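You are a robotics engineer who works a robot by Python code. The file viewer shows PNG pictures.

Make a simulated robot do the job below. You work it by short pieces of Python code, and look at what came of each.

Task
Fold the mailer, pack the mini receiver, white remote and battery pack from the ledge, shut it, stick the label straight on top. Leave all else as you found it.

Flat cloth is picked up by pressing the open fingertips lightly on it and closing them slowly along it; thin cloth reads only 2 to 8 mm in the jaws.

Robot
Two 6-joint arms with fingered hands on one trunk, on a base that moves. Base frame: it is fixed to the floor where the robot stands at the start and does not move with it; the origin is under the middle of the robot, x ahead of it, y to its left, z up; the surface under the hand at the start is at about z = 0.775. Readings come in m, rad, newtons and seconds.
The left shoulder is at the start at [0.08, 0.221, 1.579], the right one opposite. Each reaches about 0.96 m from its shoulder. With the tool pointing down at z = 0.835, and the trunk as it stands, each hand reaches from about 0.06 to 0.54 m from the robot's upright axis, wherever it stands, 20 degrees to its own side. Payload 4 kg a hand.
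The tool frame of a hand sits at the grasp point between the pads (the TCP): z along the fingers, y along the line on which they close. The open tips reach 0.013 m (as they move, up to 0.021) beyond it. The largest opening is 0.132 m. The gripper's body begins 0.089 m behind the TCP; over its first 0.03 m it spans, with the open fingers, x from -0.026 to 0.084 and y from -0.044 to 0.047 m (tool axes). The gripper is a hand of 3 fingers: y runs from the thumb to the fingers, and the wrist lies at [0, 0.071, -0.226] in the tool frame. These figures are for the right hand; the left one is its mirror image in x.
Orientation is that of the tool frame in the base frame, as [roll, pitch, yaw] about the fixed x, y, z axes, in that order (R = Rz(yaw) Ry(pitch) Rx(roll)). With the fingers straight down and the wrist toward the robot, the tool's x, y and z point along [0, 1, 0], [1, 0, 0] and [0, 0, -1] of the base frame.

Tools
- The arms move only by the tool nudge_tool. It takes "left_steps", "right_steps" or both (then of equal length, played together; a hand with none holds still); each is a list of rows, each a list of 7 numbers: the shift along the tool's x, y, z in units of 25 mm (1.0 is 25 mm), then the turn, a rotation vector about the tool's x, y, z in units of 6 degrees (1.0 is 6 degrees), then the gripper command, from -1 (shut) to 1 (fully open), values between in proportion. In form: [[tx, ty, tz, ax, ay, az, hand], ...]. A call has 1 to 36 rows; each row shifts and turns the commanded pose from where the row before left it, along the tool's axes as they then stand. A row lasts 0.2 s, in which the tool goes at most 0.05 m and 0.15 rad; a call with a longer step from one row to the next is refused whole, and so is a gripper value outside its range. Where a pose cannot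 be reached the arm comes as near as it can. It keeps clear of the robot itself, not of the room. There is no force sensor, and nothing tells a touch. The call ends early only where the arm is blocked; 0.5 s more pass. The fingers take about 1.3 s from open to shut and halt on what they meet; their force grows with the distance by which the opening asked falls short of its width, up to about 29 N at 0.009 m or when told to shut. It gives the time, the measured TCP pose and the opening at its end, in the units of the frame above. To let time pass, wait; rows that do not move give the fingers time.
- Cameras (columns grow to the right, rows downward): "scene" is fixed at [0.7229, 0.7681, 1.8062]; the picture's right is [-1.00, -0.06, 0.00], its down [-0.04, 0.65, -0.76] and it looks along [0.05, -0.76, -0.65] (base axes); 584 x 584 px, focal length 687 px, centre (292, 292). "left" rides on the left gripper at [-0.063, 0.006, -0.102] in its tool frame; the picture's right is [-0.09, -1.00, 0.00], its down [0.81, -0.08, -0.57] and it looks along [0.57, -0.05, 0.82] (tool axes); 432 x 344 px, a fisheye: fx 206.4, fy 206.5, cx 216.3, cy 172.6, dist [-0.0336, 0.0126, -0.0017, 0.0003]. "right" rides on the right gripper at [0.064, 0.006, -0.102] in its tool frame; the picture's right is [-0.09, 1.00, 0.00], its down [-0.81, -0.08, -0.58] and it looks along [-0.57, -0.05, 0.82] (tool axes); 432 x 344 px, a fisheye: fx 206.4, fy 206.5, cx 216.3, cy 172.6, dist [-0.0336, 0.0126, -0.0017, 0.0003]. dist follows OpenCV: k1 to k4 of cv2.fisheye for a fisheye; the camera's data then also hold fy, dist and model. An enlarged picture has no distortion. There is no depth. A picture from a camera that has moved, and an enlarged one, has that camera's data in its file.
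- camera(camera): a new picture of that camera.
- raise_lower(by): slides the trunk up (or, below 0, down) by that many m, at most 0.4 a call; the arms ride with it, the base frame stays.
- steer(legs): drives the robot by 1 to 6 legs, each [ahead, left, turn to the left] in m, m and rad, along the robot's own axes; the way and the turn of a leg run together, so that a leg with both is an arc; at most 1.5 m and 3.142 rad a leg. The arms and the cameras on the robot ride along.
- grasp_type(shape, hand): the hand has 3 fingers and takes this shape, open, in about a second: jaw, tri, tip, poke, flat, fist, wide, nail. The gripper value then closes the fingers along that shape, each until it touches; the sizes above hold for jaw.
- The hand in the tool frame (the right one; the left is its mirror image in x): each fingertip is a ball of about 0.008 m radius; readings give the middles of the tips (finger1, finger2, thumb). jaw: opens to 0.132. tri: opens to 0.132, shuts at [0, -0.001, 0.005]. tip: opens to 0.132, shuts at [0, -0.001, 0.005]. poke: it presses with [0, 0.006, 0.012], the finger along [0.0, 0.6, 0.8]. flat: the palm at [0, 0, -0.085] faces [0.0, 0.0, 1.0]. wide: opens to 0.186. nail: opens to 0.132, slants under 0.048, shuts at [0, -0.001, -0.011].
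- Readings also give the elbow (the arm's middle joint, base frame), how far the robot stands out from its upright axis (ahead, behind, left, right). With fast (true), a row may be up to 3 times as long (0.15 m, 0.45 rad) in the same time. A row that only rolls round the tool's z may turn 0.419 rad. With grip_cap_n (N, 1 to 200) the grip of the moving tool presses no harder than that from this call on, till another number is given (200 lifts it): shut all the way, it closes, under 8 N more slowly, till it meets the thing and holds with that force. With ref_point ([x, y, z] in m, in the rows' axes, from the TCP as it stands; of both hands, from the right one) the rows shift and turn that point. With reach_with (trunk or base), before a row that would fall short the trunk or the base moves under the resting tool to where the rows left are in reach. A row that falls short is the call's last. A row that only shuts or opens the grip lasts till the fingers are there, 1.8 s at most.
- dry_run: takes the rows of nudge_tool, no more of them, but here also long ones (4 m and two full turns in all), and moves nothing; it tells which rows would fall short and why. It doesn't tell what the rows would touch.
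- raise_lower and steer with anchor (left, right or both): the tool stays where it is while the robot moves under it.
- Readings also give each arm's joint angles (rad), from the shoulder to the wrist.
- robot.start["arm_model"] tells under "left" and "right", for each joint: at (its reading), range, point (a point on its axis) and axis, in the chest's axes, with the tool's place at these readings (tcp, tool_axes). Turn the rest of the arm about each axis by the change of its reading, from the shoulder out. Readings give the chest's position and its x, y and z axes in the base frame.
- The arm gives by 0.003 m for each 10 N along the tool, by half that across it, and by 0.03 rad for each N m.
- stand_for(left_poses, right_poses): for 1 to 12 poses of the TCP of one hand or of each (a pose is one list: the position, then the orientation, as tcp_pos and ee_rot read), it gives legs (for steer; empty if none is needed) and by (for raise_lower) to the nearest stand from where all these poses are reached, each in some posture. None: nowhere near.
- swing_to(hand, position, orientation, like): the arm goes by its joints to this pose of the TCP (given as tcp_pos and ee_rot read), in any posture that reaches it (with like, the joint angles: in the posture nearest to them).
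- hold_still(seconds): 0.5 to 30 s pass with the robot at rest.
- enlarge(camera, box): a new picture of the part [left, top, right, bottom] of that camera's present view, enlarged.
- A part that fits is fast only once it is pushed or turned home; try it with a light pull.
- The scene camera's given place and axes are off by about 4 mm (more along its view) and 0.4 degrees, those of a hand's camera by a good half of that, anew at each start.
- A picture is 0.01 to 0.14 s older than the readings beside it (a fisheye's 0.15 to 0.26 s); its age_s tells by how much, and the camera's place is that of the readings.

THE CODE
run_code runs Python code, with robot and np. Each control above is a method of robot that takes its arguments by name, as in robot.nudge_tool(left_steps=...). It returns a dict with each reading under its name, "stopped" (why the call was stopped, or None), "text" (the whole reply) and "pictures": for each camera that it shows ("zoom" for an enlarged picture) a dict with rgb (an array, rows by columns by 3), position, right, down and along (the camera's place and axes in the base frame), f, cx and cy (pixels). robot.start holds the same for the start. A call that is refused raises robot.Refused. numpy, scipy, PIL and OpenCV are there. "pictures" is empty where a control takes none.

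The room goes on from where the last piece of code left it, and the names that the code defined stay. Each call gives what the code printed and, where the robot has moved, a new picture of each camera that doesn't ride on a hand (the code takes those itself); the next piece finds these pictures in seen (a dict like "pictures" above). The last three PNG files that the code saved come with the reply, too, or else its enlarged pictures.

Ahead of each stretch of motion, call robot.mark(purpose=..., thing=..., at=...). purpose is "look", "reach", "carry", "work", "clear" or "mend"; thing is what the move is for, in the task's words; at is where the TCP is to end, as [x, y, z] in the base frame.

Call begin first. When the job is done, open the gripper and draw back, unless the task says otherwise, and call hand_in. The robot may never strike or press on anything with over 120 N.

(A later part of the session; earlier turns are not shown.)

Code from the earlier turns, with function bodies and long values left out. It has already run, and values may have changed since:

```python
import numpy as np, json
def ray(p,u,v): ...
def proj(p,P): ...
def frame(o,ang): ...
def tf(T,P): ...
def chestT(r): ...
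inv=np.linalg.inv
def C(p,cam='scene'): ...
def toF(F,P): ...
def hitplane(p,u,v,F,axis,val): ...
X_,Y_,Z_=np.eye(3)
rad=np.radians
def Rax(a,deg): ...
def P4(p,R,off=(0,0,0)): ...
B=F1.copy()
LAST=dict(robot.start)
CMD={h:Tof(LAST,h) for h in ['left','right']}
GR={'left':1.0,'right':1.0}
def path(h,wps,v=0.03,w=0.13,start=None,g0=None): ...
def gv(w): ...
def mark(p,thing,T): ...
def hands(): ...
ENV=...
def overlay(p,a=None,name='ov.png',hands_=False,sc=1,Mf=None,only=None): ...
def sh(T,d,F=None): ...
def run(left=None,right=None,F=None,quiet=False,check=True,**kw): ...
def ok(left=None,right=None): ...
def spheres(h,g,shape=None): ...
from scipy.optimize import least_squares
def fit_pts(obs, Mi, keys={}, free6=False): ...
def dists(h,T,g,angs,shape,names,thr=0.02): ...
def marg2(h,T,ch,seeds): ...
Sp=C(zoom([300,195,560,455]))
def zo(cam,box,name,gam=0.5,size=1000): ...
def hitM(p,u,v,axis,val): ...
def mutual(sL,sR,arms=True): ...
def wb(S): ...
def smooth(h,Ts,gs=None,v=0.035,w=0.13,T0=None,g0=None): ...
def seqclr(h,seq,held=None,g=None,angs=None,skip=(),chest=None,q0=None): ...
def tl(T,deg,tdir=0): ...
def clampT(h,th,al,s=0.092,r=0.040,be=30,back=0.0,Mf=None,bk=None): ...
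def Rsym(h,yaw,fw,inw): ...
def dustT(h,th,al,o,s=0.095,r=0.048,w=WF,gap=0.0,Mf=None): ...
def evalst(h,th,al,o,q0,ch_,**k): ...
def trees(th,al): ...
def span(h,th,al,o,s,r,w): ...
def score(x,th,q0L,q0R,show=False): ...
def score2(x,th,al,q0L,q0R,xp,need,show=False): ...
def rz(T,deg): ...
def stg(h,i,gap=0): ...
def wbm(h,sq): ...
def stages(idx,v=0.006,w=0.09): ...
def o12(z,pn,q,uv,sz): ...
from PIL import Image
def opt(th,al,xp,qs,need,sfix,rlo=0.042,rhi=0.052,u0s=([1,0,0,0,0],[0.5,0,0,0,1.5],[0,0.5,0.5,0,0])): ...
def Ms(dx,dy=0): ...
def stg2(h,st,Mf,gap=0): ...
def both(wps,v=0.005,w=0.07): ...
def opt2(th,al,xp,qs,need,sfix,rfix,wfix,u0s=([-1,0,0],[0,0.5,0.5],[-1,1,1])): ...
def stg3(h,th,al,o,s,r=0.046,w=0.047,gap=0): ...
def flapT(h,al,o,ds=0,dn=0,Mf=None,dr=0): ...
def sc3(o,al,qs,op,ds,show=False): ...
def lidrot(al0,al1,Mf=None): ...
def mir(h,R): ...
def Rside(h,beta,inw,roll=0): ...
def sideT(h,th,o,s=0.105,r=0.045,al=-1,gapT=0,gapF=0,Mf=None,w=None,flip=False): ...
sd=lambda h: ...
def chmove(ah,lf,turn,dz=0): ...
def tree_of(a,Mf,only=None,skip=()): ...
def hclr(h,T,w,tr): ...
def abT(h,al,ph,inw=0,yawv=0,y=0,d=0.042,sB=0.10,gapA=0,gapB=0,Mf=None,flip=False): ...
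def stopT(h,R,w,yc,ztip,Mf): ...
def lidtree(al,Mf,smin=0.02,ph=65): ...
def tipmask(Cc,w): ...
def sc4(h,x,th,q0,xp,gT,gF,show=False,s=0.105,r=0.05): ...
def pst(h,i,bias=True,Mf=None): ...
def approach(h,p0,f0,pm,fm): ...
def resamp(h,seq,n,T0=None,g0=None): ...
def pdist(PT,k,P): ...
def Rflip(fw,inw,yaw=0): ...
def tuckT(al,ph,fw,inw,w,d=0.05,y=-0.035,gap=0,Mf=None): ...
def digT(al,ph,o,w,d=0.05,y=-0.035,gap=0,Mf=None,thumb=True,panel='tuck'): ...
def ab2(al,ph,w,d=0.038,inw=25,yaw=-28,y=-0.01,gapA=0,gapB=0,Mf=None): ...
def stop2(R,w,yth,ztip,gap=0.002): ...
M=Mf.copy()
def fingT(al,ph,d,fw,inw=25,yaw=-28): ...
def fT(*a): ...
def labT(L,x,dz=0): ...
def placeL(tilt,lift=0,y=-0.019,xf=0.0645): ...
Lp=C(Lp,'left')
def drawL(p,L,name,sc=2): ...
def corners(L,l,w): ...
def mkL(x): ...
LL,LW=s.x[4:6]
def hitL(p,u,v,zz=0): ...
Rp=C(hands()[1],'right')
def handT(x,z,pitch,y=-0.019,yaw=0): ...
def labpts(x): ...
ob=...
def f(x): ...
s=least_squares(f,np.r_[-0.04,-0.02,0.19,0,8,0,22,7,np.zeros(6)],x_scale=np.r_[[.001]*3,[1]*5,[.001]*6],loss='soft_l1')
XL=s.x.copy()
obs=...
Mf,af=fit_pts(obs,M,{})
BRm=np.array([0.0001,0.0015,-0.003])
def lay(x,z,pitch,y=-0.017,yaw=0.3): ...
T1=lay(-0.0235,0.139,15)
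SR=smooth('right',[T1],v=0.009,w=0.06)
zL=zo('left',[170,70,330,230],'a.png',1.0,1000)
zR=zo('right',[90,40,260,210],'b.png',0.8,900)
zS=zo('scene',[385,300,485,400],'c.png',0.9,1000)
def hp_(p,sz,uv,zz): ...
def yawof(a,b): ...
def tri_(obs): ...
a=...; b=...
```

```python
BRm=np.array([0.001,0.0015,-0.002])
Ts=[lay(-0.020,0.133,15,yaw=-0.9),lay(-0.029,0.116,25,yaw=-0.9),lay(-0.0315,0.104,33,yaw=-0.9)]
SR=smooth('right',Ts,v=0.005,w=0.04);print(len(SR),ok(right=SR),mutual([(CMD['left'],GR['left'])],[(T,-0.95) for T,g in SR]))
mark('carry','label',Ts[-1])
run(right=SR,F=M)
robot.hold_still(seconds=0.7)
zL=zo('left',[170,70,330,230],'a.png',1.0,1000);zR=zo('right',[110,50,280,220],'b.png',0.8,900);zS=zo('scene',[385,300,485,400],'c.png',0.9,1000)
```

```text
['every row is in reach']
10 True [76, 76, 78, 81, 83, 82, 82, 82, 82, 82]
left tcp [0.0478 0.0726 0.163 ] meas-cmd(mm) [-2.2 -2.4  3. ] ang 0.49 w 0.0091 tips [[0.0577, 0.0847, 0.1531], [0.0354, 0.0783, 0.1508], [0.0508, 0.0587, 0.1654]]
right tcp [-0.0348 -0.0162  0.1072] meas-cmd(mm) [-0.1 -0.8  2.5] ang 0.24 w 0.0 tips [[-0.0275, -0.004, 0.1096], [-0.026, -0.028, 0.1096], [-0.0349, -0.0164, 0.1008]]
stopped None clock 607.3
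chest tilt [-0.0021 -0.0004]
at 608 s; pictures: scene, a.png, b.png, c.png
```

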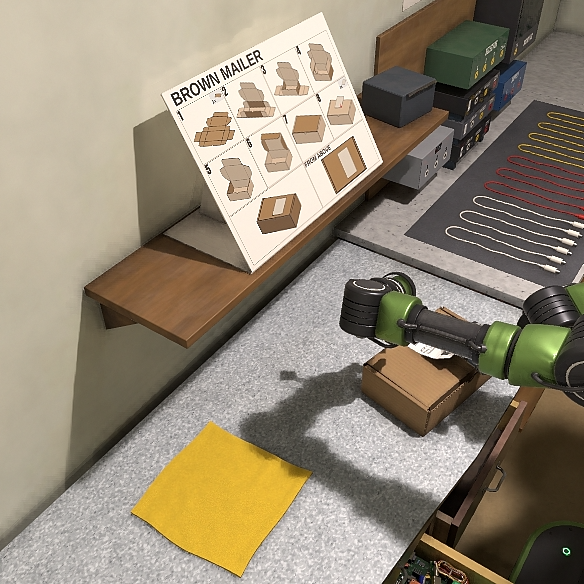

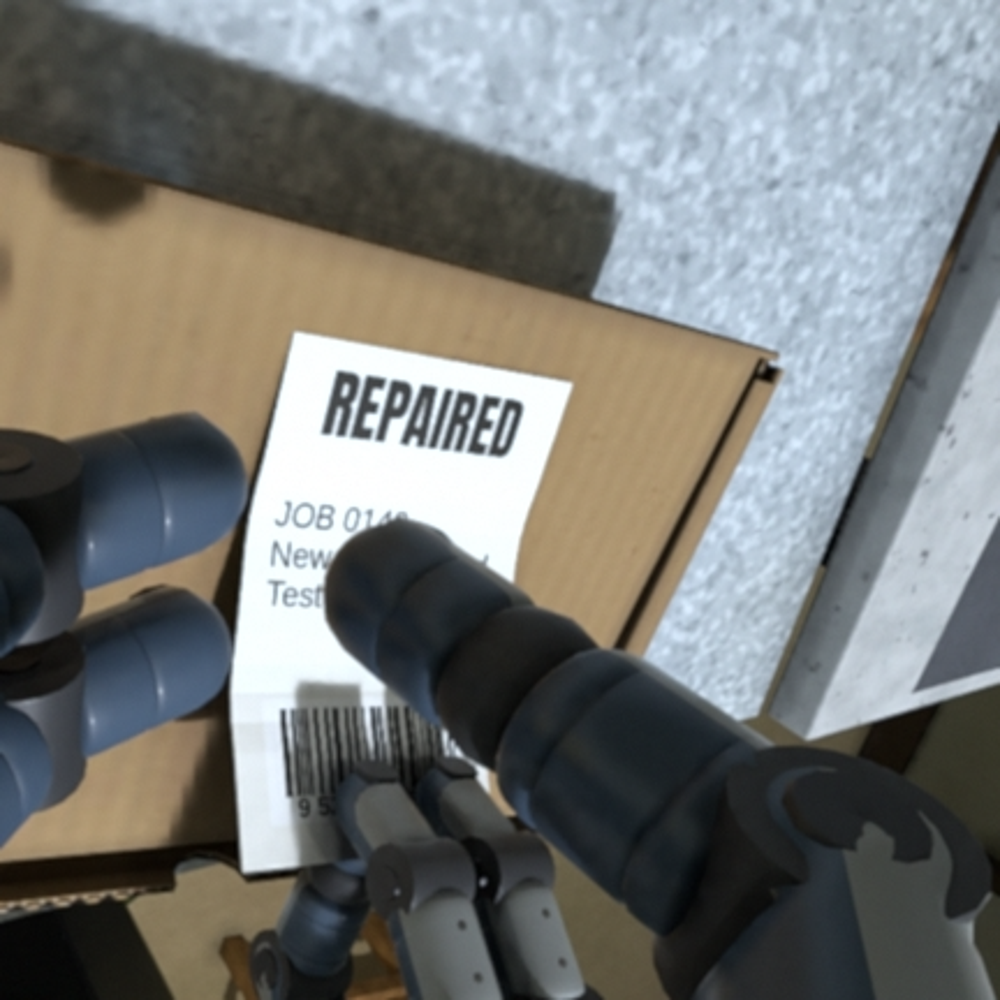

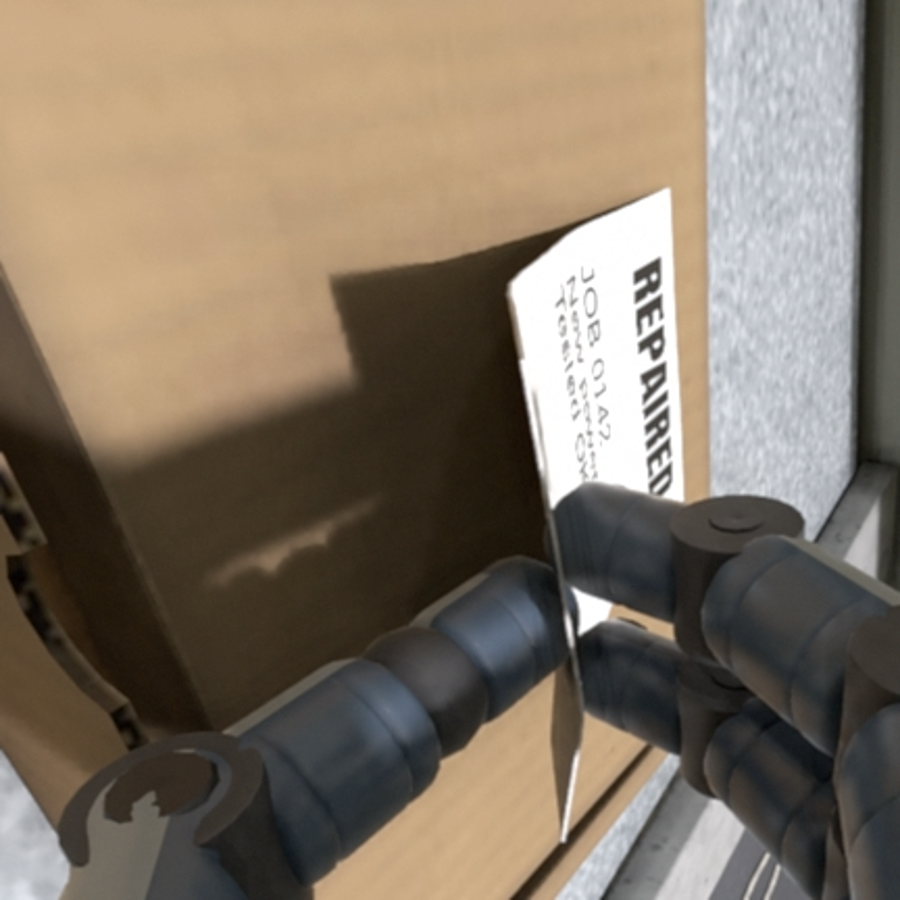

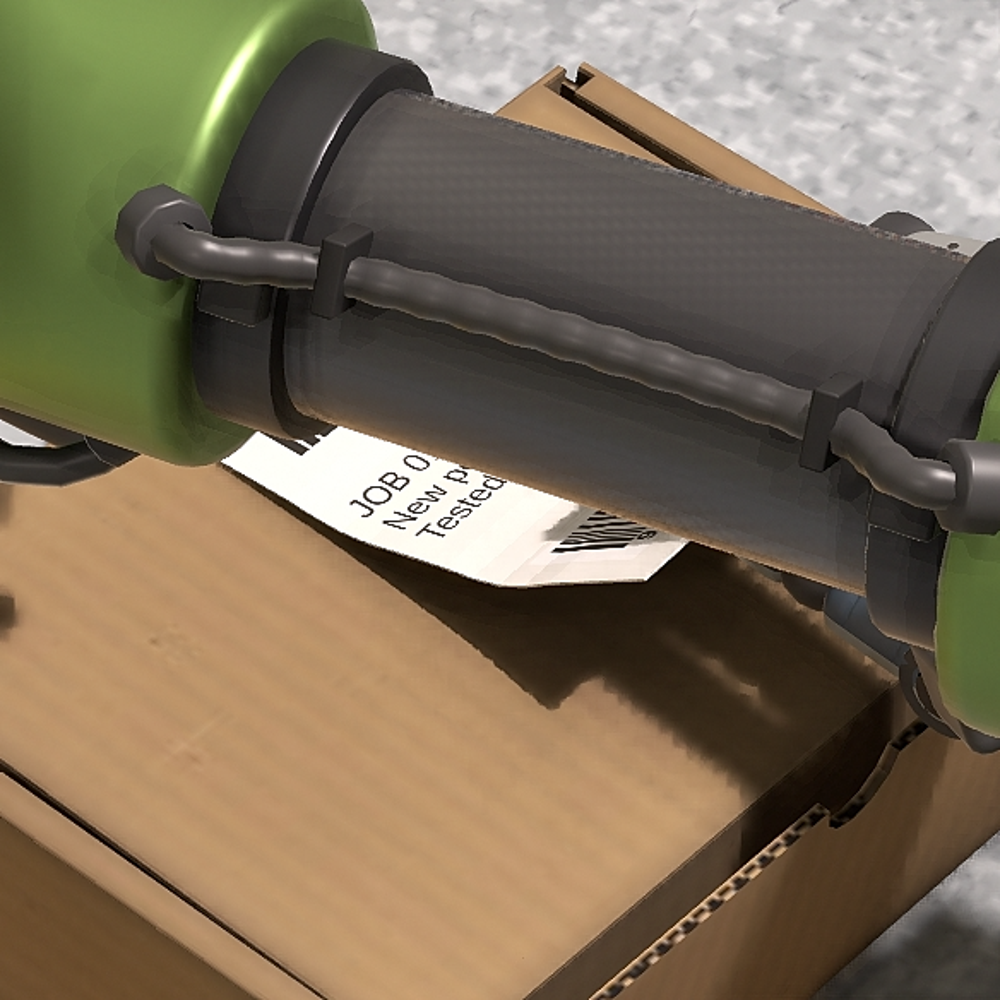

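```python
a=hp_(zL,1000,(295,332),0.0752);b=hp_(zL,1000,(572,382),0.0752);print(a,b,yawof(a,b))
a=hp_(zR,900,(668,188),0.0752);b=hp_(zR,900,(685,500),0.0752);print(a,b,yawof(a,b));a=hp_(zR,900,(705,0),0.0745);b=hp_(zR,900,(711,495),0.0745);print(a,b,yawof(a,b))
print(hp_(zS,1000,(222,464),0.0752))
def pressT(x,y,o,w,dz=0,ztop=0.0752):
    R=Rsym('left',*o);Cc,Rr=spheres('left',gv(w));P=Cc@R.T;i=(P[:,2]-Rr).argmin();T=np.eye(4);T[:3,:3]=R;T[:3,3]=[x-P[i,0],y-P[i,1],ztop+dz-(P[i,2]-Rr[i])]
    j=np.argsort(P[:,2]-Rr)[:7];return M@T,[(np.round(P[k]+T[:3,3]-[0,0,Rr[k]],3).tolist(),float(Rr[k])) for k in j]
for o in ((105,10,25),(95,0,20),(90,0,12)):
    T,low=pressT(0.042,-0.012,o,0.010);m,j,q=marg2('left',T,chestT(LAST),[np.array(LAST['left_joint angles'])]);print(o,toF(M,T[:3,3]),round(m,2),low,mutual([(T,gv(0.01))],[(CMD['right'],-0.95)]))
```

```text
[0.0603 0.0236 0.0752] [ 0.0619 -0.0522  0.0752] 1.21
[0.0604 0.0219 0.0752] [ 0.0637 -0.0484  0.0752] 2.69
[0.0797 0.0519 0.0745] [ 0.08   -0.0542  0.0745] 0.16
[0.0528 0.0263 0.0752]
(105, 10, 25) [ 0.0584 -0.013   0.0975] 0.62 [([0.042, -0.012, 0.075], 0.001), ([0.052, -0.01, 0.076], 0.001), ([0.065, -0.006, 0.077], 0.001), ([0.075, -0.004, 0.077], 0.001), ([0.045, -0.007, 0.079], 0.008), ([0.068, -0.001, 0.08], 0.008), ([0.044, -0.001, 0.08], 0.008)] [39]
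(95, 0, 20) [ 0.0262 -0.0205  0.0963] 0.63 [([0.042, -0.012, 0.075], 0.001), ([0.032, -0.013, 0.075], 0.001), ([0.018, -0.014, 0.076], 0.001), ([0.008, -0.015, 0.076], 0.001), ([0.037, -0.009, 0.079], 0.008), ([0.013, -0.011, 0.08], 0.008), ([0.037, -0.003, 0.081], 0.008)] [19]
(90, 0, 12) [ 0.049  -0.0218  0.0946] 0.58 [([0.032, -0.012, 0.075], 0.001), ([0.042, -0.012, 0.075], 0.001), ([0.066, -0.012, 0.075], 0.001), ([0.056, -0.012, 0.075], 0.001), ([0.037, -0.01, 0.079], 0.008), ([0.061, -0.01, 0.079], 0.008), ([0.061, -0.005, 0.082], 0.008)] [26]
at 608 s; pictures: none, as the robot has not moved
```

```python
BL=np.array([0.0022,0.0024,-0.003]);OP=(100,4,20)
R_=Rsym('left',*OP);Tp,low=pressT(0.033,-0.017,OP,0.010);print(toF(M,Tp[:3,3]),low)
dx=0.046-toF(M,Tp[:3,3])[0];Tp=sh(Tp,[dx,0,0],M);Tp=sh(Tp,BL,M)
Ta=sh(Tp,[0,0.012,0.03],M);Tb=sh(Tp,[0,0,0.006],M);Tc_=sh(Tp,[0,0,-0.0025],M)
SL=smooth('left',[Ta,Tb],v=0.014,w=0.08);SL+=path('left',[(Tc_,None)],v=0.003,start=Tb);print(len(SL),ok(left=SL),mutual(SL,[(CMD['right'],-0.95)]))
mark('work','label',Tc_)
run(left=SL,F=M)
robot.hold_still(seconds=0.7)
zL=zo('left',[110,50,330,270],'a.png',1.0,1000);zR=zo('right',[110,50,280,220],'b.png',0.8,900);zS=zo('scene',[385,300,485,400],'c.png',0.9,1000)
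```

```text
[ 0.0507 -0.0212  0.096 ] [([0.033, -0.017, 0.075], 0.001), ([0.043, -0.015, 0.075], 0.001), ([0.057, -0.013, 0.075], 0.001), ([0.067, -0.011, 0.076], 0.001), ([0.037, -0.013, 0.079], 0.008), ([0.061, -0.009, 0.079], 0.008), ([0.036, -0.007, 0.081], 0.008)]
['every row is in reach']
12 True [76, 70, 62, 54, 49, 45, 40, 35, 32, 32, 32, 31]
left tcp [ 0.0463 -0.0233  0.0946] meas-cmd(mm) [-1.9 -4.5  4.1] ang 0.19 w 0.0091 tips [[0.0564, -0.0109, 0.0853], [0.0337, -0.0156, 0.0838], [0.0484, -0.0375, 0.0955]]
right tcp [-0.0347 -0.0167  0.1076] meas-cmd(mm) [-0.  -1.2  2.9] ang 0.24 w 0.0 tips [[-0.0274, -0.0044, 0.11], [-0.0259, -0.0285, 0.11], [-0.0348, -0.0168, 0.1012]]
stopped None clock 611.0
chest tilt [-0.002  -0.0001]
at 612 s; pictures: scene, a.png, b.png, c.png
```

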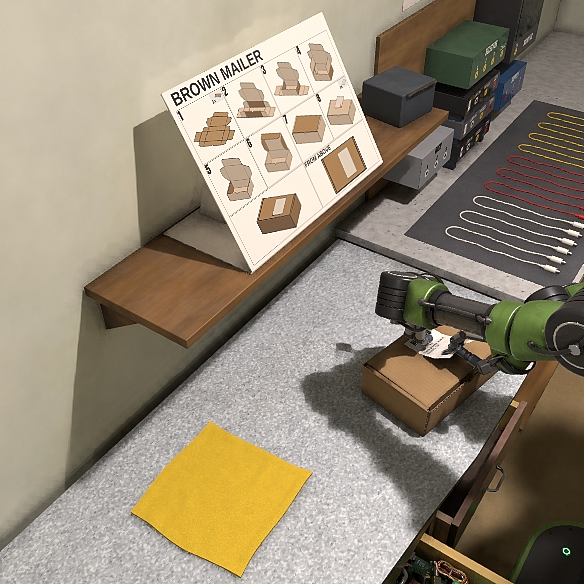

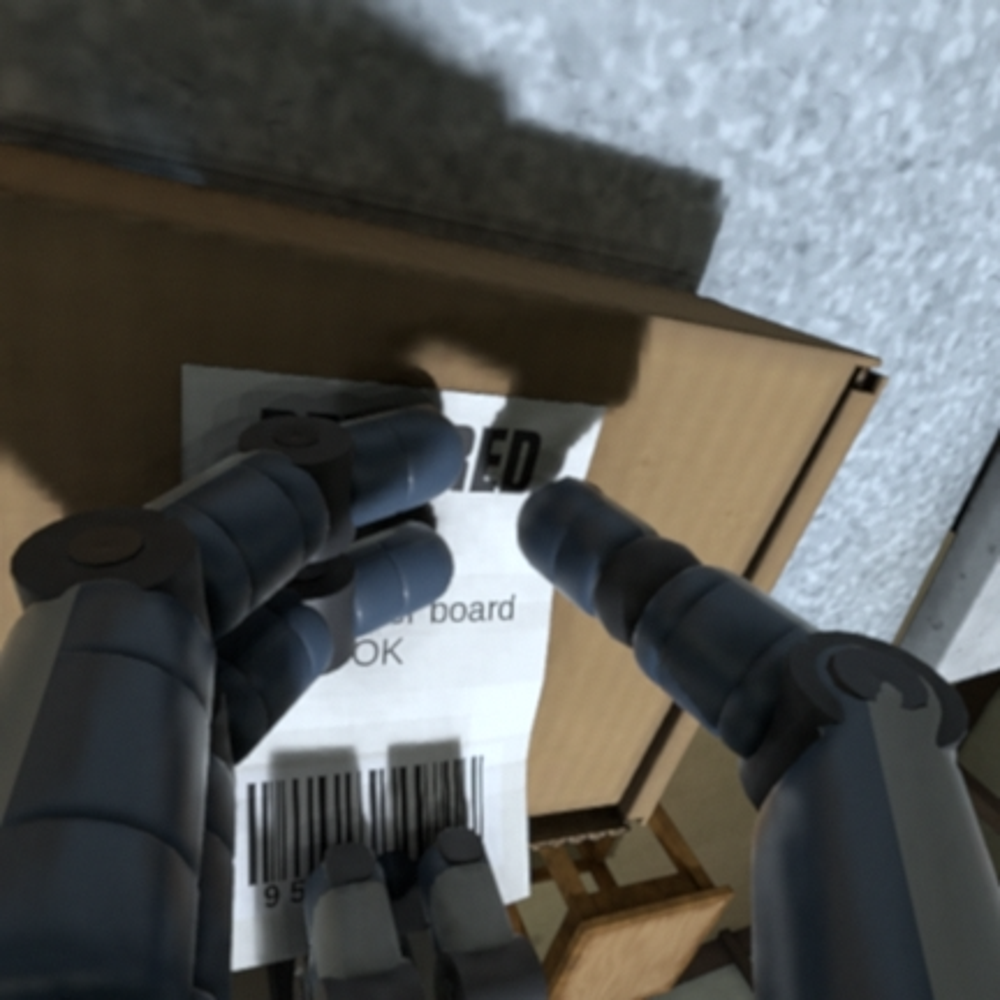

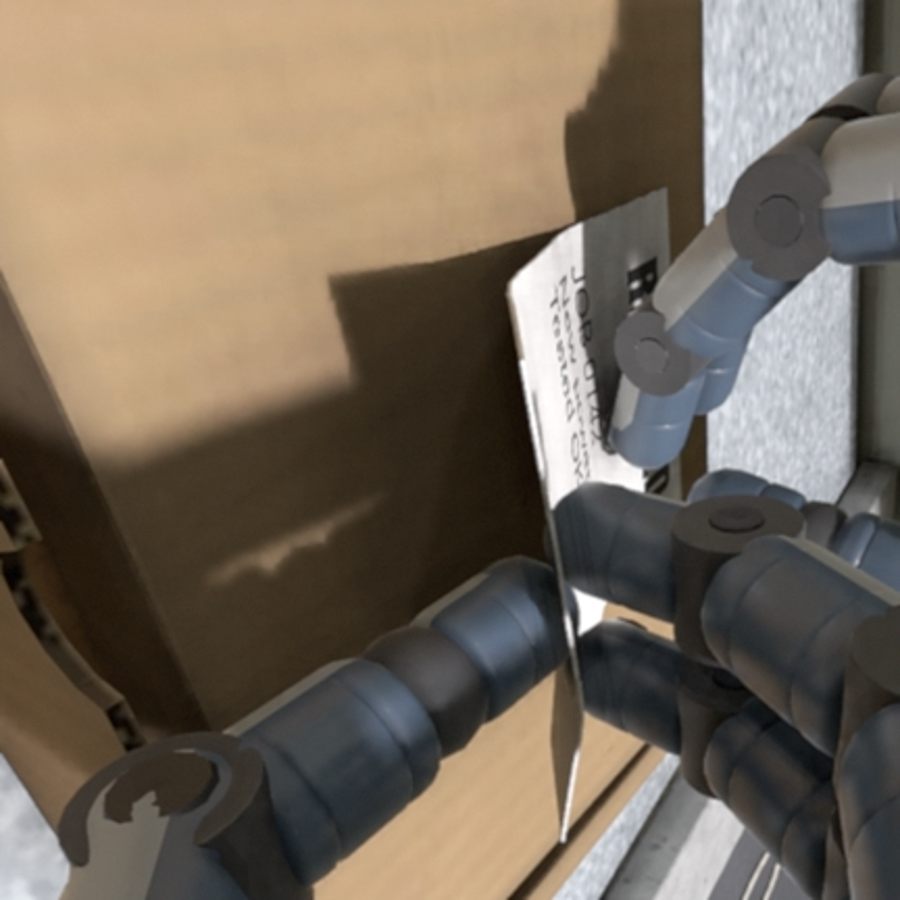

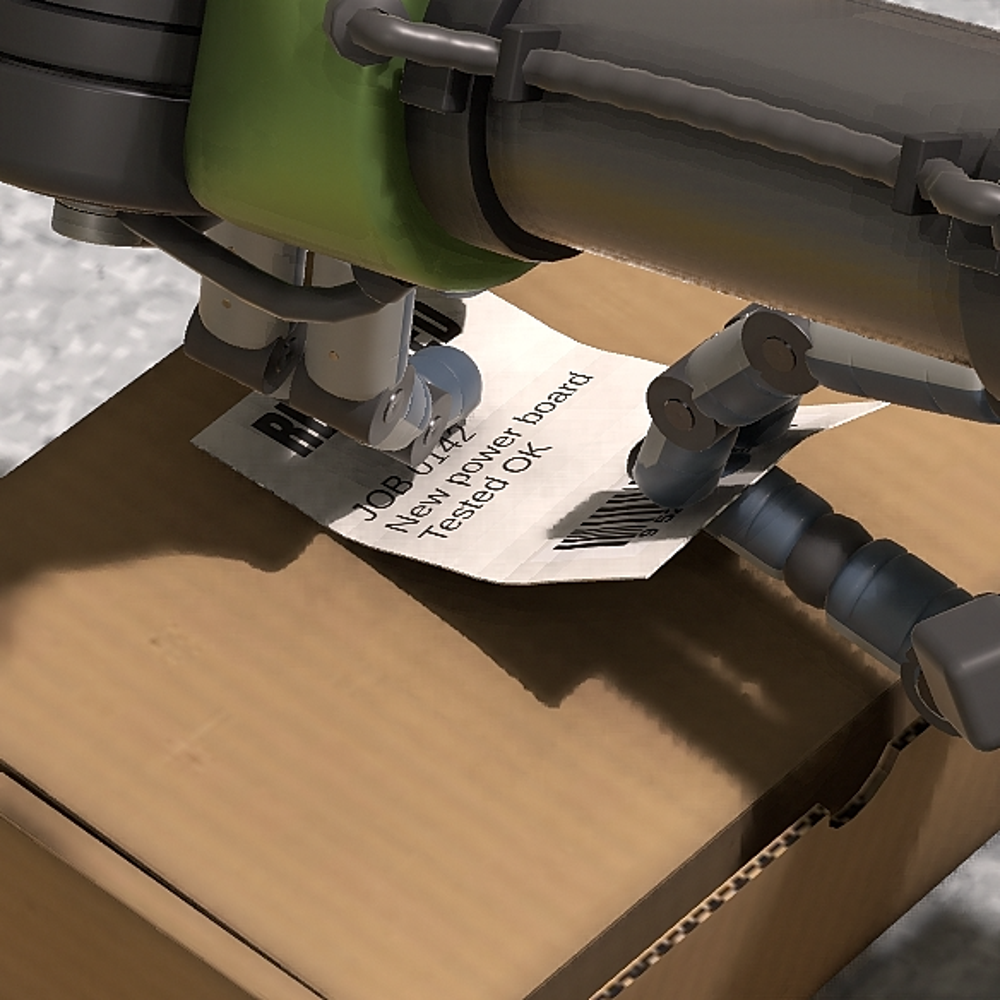

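```python
T0=CMD['right'];zt=T0[:3,2]
W1=T0.copy();W1[:3,3]-=zt*0.03;W2=T0.copy();W2[:3,3]-=zt*0.06;W2=sh(W2,[0,-0.02,0.01],M);W3=sh(T0,[-0.04,-0.19,0.12],M)
SR=[(sh(T0,[0,0,0.001],M),gv(0.006)),(sh(T0,[0,0,0.002],M),gv(0.013)),(sh(T0,[0,0,0.002],M),gv(0.013))]
SR+=smooth('right',[W1,W2,W3],[gv(0.016),gv(0.035),1.0],v=0.018,w=0.1,T0=SR[-1][0],g0=gv(0.013))
Tp2=sh(CMD['left'],[0,0,-0.002],M);SL=[(Tp2,GR['left'])]
seqclr('right',[(sh(T,-BRm,M),g) for T,g in SR],skip=('label',));print(ok(left=SL,right=SR),mutual(SL,SR))
mark('clear','label',W3)
run(left=SL,right=SR,F=M,grip_cap_n=25)
robot.hold_still(seconds=0.7)
zL=zo('left',[110,50,330,270],'a.png',1.0,1000);zS=zo('scene',[385,300,485,400],'c.png',0.9,1000)
```

```text
right 19 rows; max err 0.0000 margins [0.93 0.61 0.38 2.59 0.52 1.82] maxstep 0.09 q_end [-0.46 -0.54  0.    2.19 -0.19 -1.42  0.69]
['front 9', 'front 8', 'front 8', 'front 16', 'front 26', 'front 33', 'front 41', 'front 50', 'front 59', 'front 67', 'front 73', 'front 79', 'front 82', 'front 84', 'front 87', 'front 92', 'front 98', 'front 106', 'front 114']
['every row is in reach']
True [31, 31, 31, 23, 21, 24, 29, 37, 47, 59, 72, 86, 101, 116, 131, 144, 157, 171, 185]
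left tcp [ 0.0467 -0.0215  0.0932] meas-cmd(mm) [-1.5 -2.7  4.7] ang 0.29 w 0.0091 tips [[0.0567, -0.0091, 0.0839], [0.0335, -0.0132, 0.0848], [0.0488, -0.0357, 0.0941]]
right tcp [-0.076  -0.2077  0.2267] meas-cmd(mm) [-1.4 -2.3  2. ] ang 0.20 w 0.1311 tips [[-0.0315, -0.1958, 0.2851], [-0.0319, -0.2205, 0.2864], [-0.1129, -0.207, 0.1609]]
stopped None clock 617.3
chest tilt [-0.0015  0.0004]
at 618 s; pictures: scene, a.png, c.png
```

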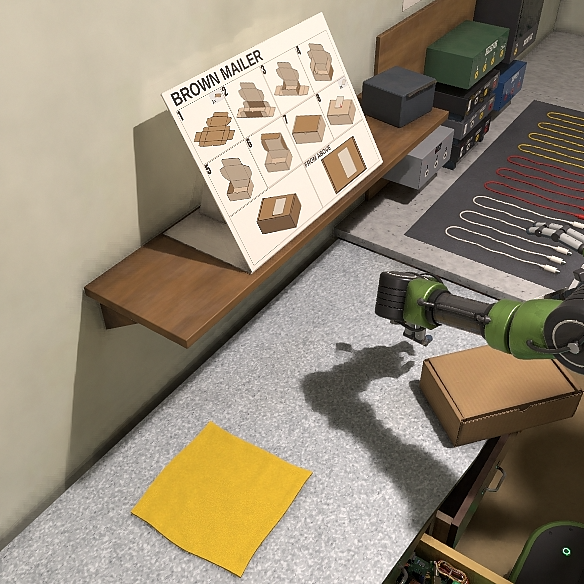

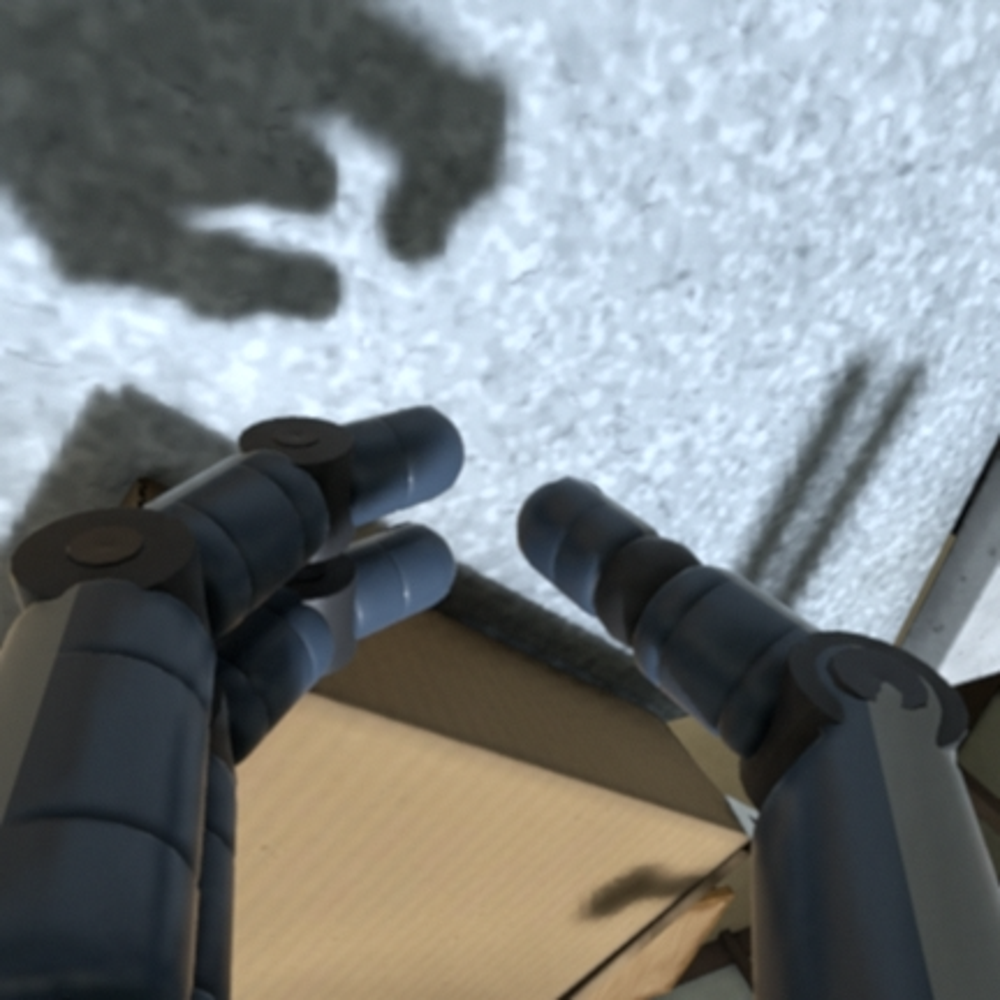

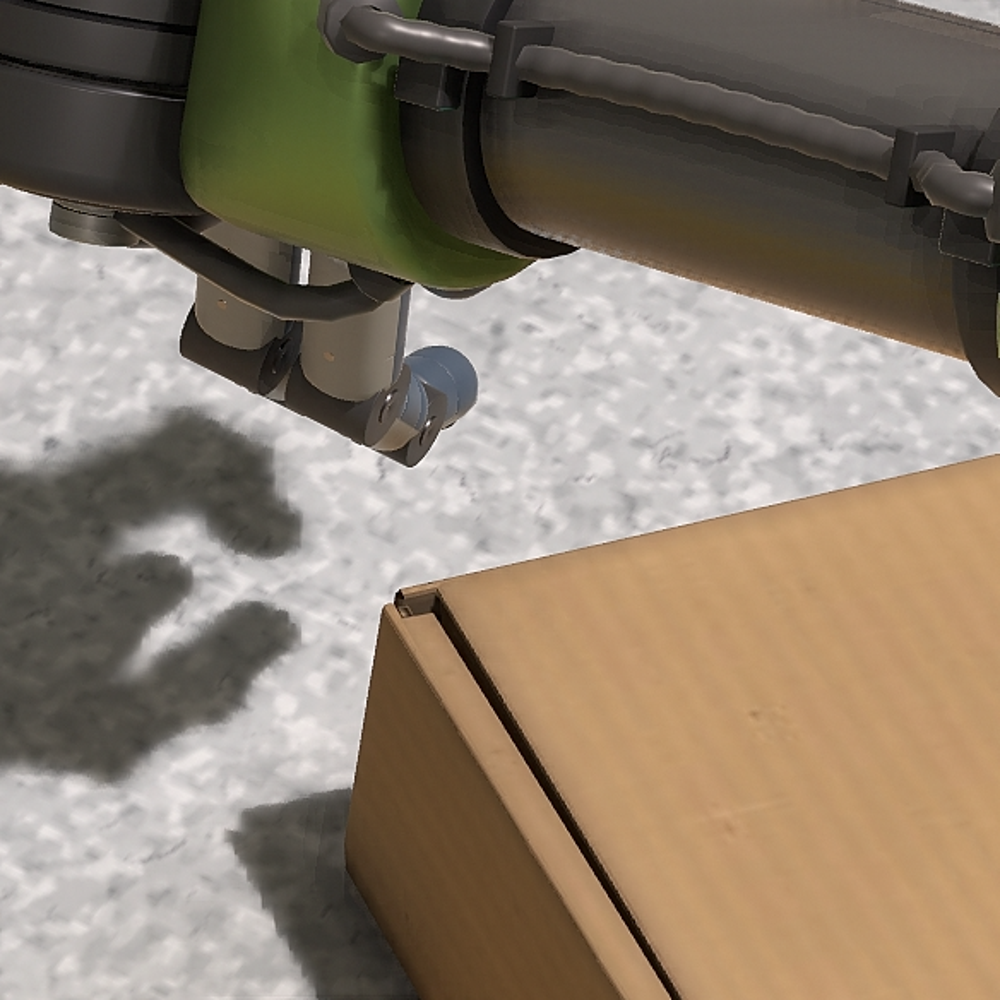

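```python
zS=zo('scene',[400,280,584,464],'a.png',0.8,1168)
Lp,Rp=hands();Lp=C(Lp,'left');Rp=C(Rp,'right')
for p,n in ((Lp,'b.png'),(Rp,'c.png')):
    im=Image.fromarray(p['rgb']);im.resize((im.width*3,im.height*3),Image.BICUBIC).save(n)
```

```text
at 618 s; pictures: a.png, b.png, c.png
```

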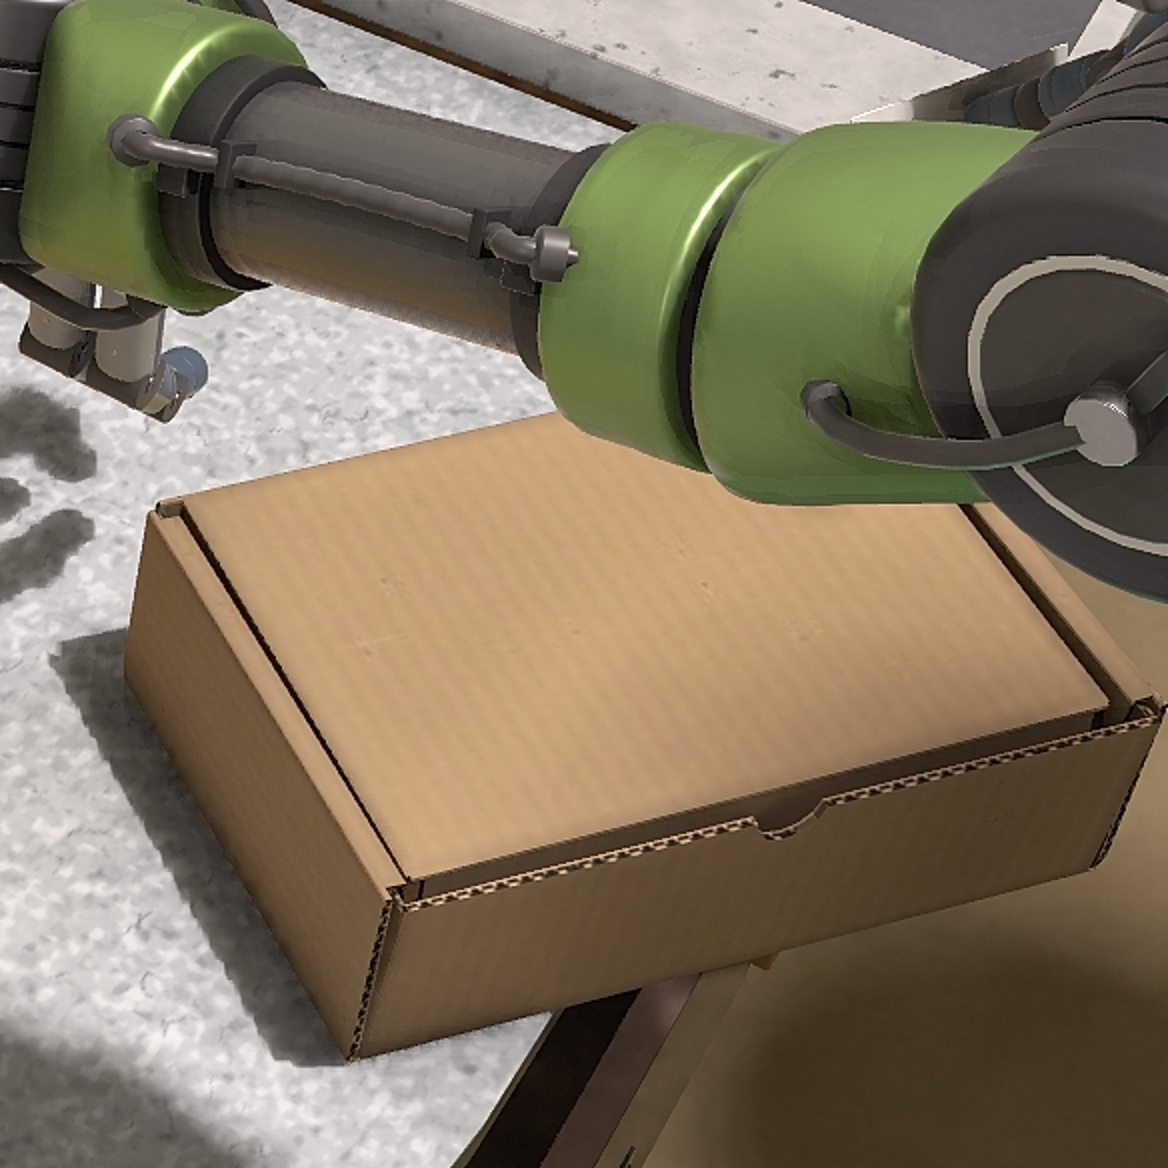

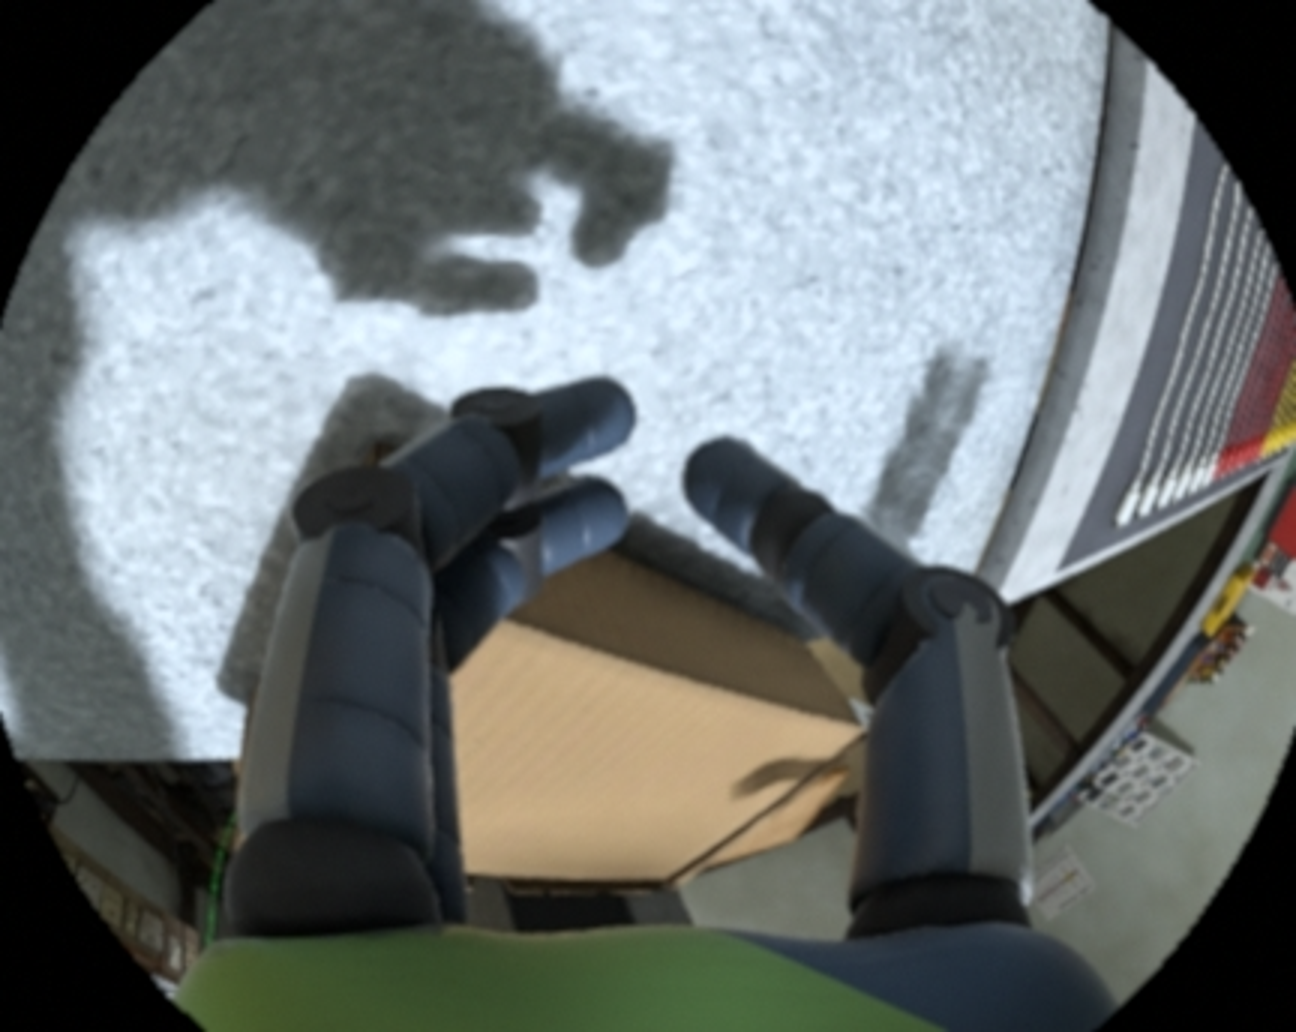

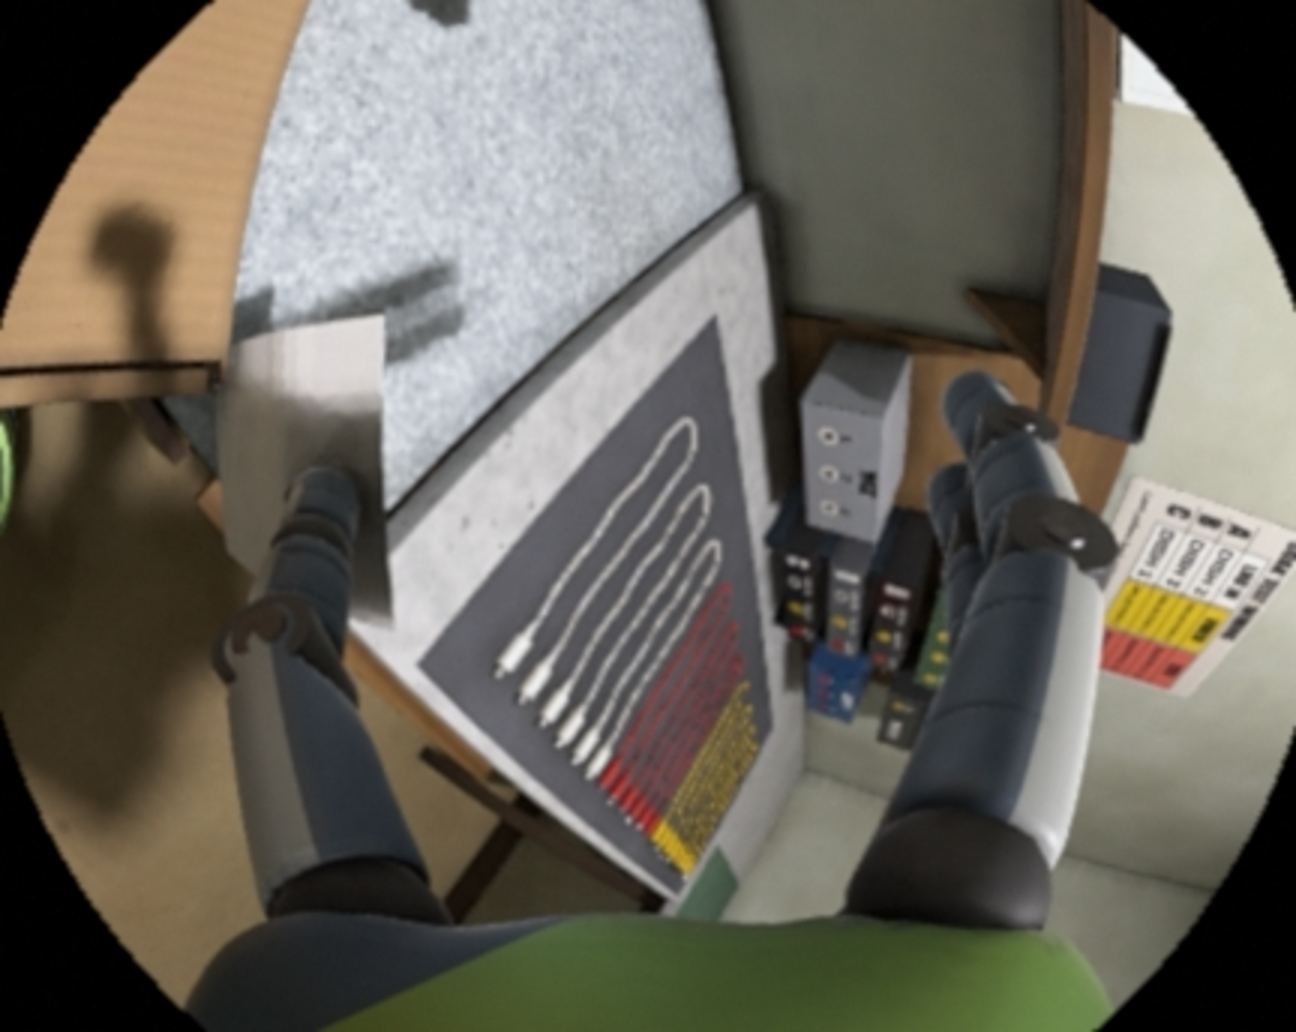

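```python
M_prev=M.copy();k=zS['rgb'].shape[1]/1168
U=lambda u,v:(u*k,v*k)
obs=[(zS,'base',(-0.0775,0.1245,-0.0015),U(352,1062)),(zS,'front',(-0.1495,0.1215),U(403,906)),(zS,'front',(-0.1495,-0.118),U(1161,714)),(zS,'base',(-0.0775,-0.118,-0.0015),U(1093,868)),
(zS,'base',(0.0775,0.1245,-0.0015),U(125,672)),(zS,'back',(0.1495,0.1215),U(160,503)),(zS,'lid',(0.2985,0.1125),U(410,880)),(zS,'lid',(0.2985,-0.109),U(1109,706))]
Mi=M@frame([-0.12,-0.05],rad(-27))
Mf,af=fit_pts(obs,Mi,{});Mf6,af6=fit_pts(obs,Mf,dict(lid=95),free6=True)
print(toF(B,tf(Mf,[[0,0,0],[-0.0775,0.1245,0],[-0.0775,-0.121,0],[0.0775,-0.121,0],[0.0775,0.1245,0]])))
for uv in ((552,1013),(452,1166)): print('edge',hitplane(zS,*U(*uv),B,2,-0.002).round(4))
for uv in ((808,642),(860,705)): print('edge L',hitplane(Lp,uv[0]/3,uv[1]/3,B,2,0).round(4))
for uv in ((20,760),(235,761)): print('edge L',hitplane(Lp,uv[0]/3,uv[1]/3,B,2,0).round(4))
for uv in ((165,400),(215,470)): print('edge R',hitplane(Rp,uv[0]/3,uv[1]/3,B,2,0).round(4))
print({k_:(toF(B,ENV[k_]).min(0).round(3),toF(B,ENV[k_]).max(0).round(3)) for k_ in ENV})
overlay(zS,None,'a.png',sc=2,Mf=Mf);overlay(Lp,None,'l.png',sc=2,Mf=Mf);overlay(Rp,None,'r.png',sc=2,Mf=Mf)
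```

```text
res [[-0.1, 0.8], [0.5, -2.9], [-1.5, 1.2], [-2.3, 5.0], [2.4, 2.3], [1.7, 0.2], [0.7, -4.6], [-2.9, -1.5]] (array([-0.1585, -0.1458,  0.002 ]), np.float64(-39.35)) [0. 0. 0.] {}
res [[-0.3, 2.0], [0.2, -0.0], [0.7, -0.7], [-0.4, 1.9], [1.3, 0.0], [0.4, -1.1], [-0.3, 0.2], [-2.1, -1.0]] (array([-0.1591, -0.1414,  0.0092]), np.float64(-39.13)) [ 0.0072 -0.0108 -0.0165] {'lid': np.float64(95.9)}
[[-0.1585 -0.1458  0.002 ]
 [-0.1395 -0.0004  0.002 ]
 [-0.2951 -0.1903  0.002 ]
 [-0.1753 -0.2885  0.002 ]
 [-0.0196 -0.0987  0.002 ]]
edge [-0.1797 -0.0521 -0.002 ]
edge [-0.1772  0.0144 -0.002 ]
edge L [-0.1832 -0.2987  0.    ]
edge L [-0.2807 -0.3709  0.    ]
edge L [-0.1614  0.1817  0.    ]
edge L [-0.1784  0.0256  0.    ]
edge R [-0.1834 -0.299   0.    ]
edge R [-0.1834 -0.3426  0.    ]
{'ledge': (array([ 0.184, -0.56 ,  0.33 ]), array([0.397, 0.317, 0.351])), 'rtable': (array([-0.19 , -0.62 ,  0.027]), array([ 0.38 , -0.44 ,  0.027])), 'drawer': (array([-0.205, -0.21 , -0.12 ]), array([-0.18 ,  0.125, -0.035]))}
at 618 s; pictures: a.png, l.png, r.png
```

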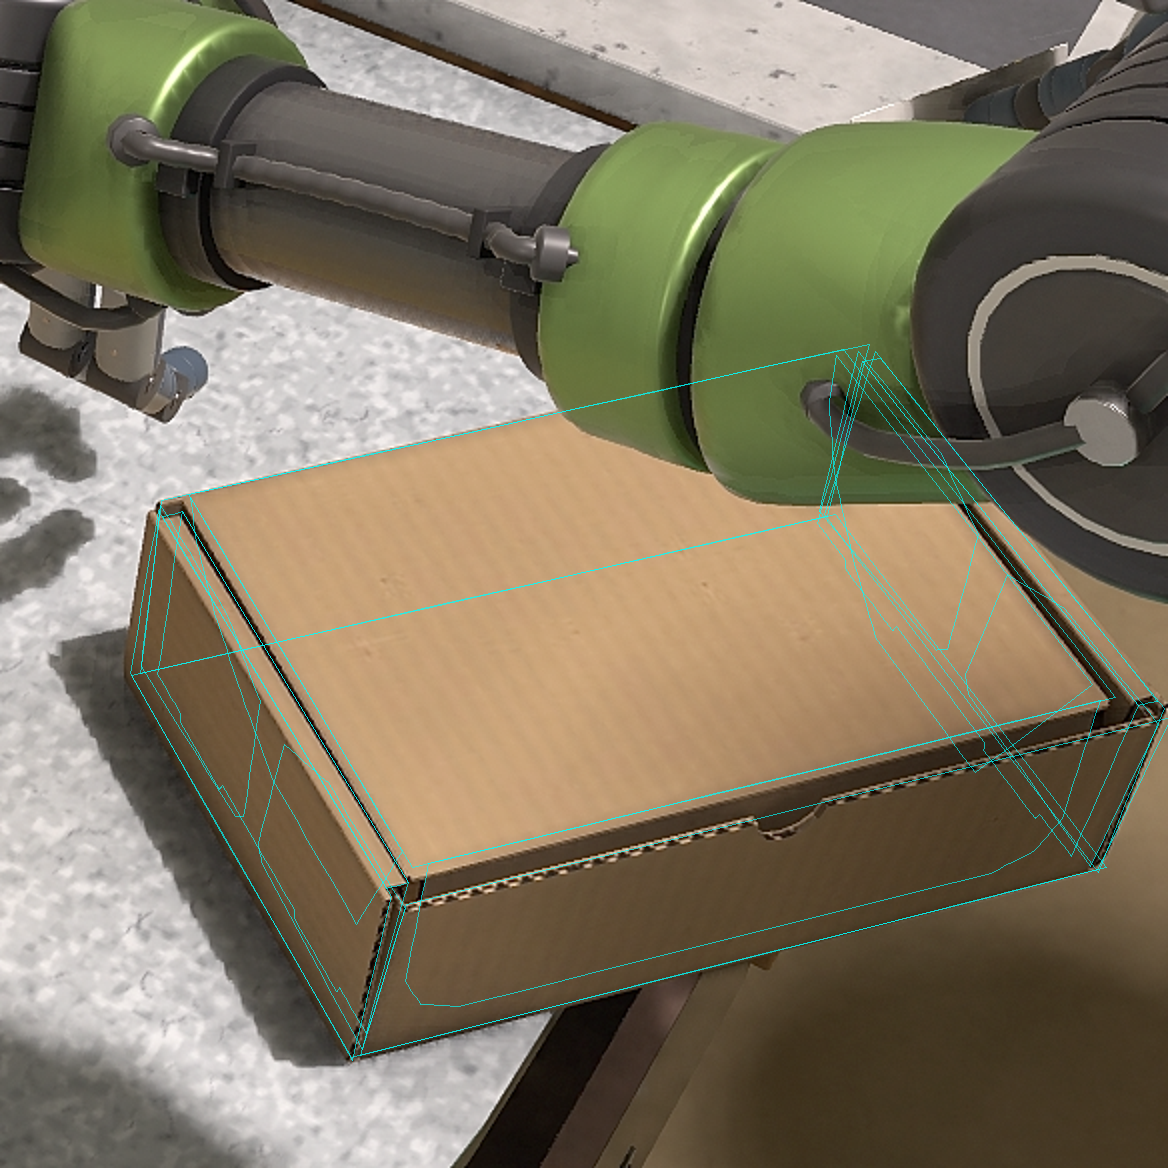

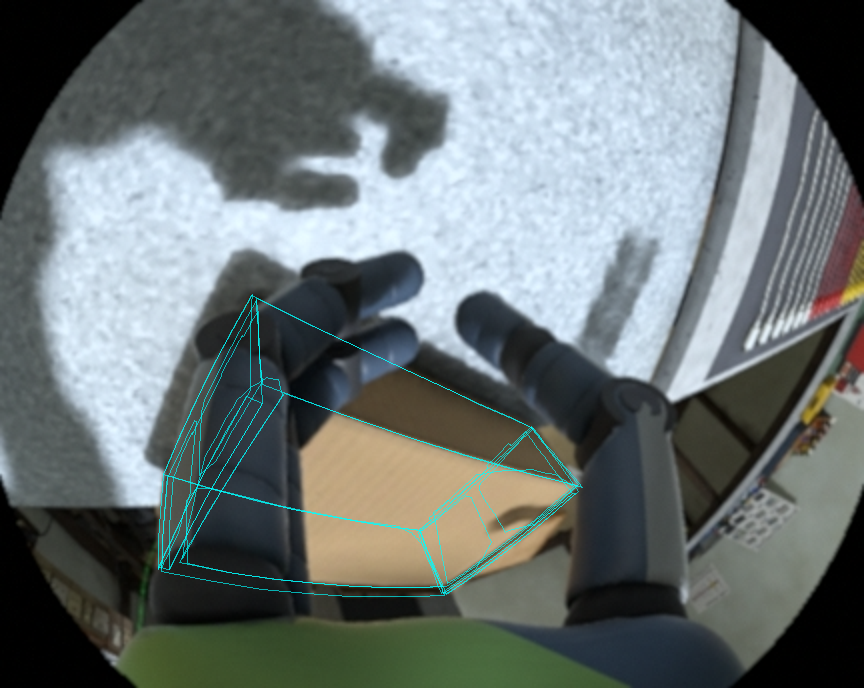

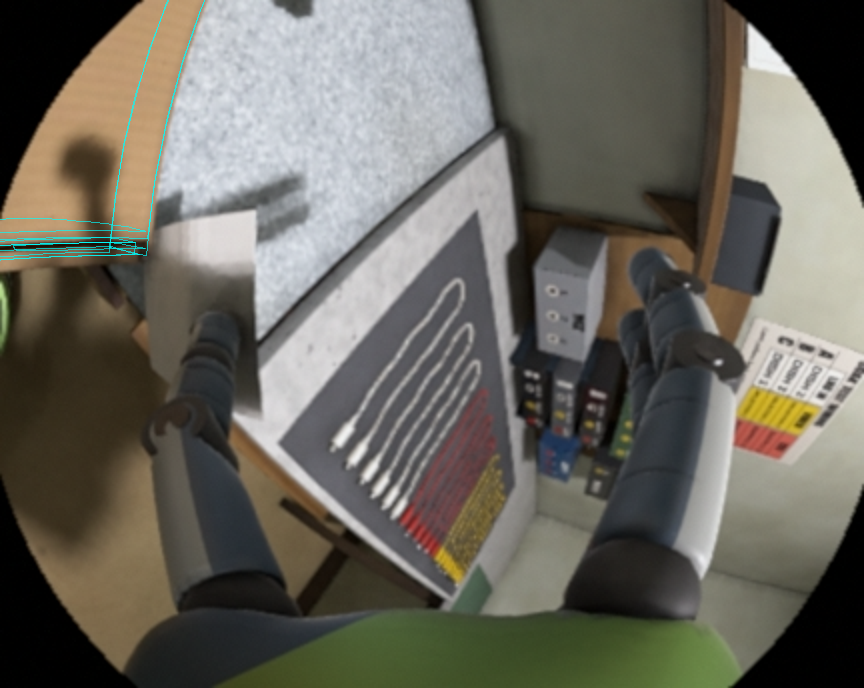

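```python
zR=zo('right',[55,95,175,215],'a.png',0.7,1000);zS2=zo('scene',[520,255,584,319],'b.png',0.7,1000);zL=zo('left',[280,190,400,310],'c.png',0.7,900)
print(np.round(LAST['right_fingertips'],4).tolist())
```

```text
[[0.0124, 0.0732, 0.0053], [-0.0123, 0.0742, 0.0046], [0.0002, -0.0753, 0.005]]
at 618 s; pictures: a.png, b.png, c.png
```

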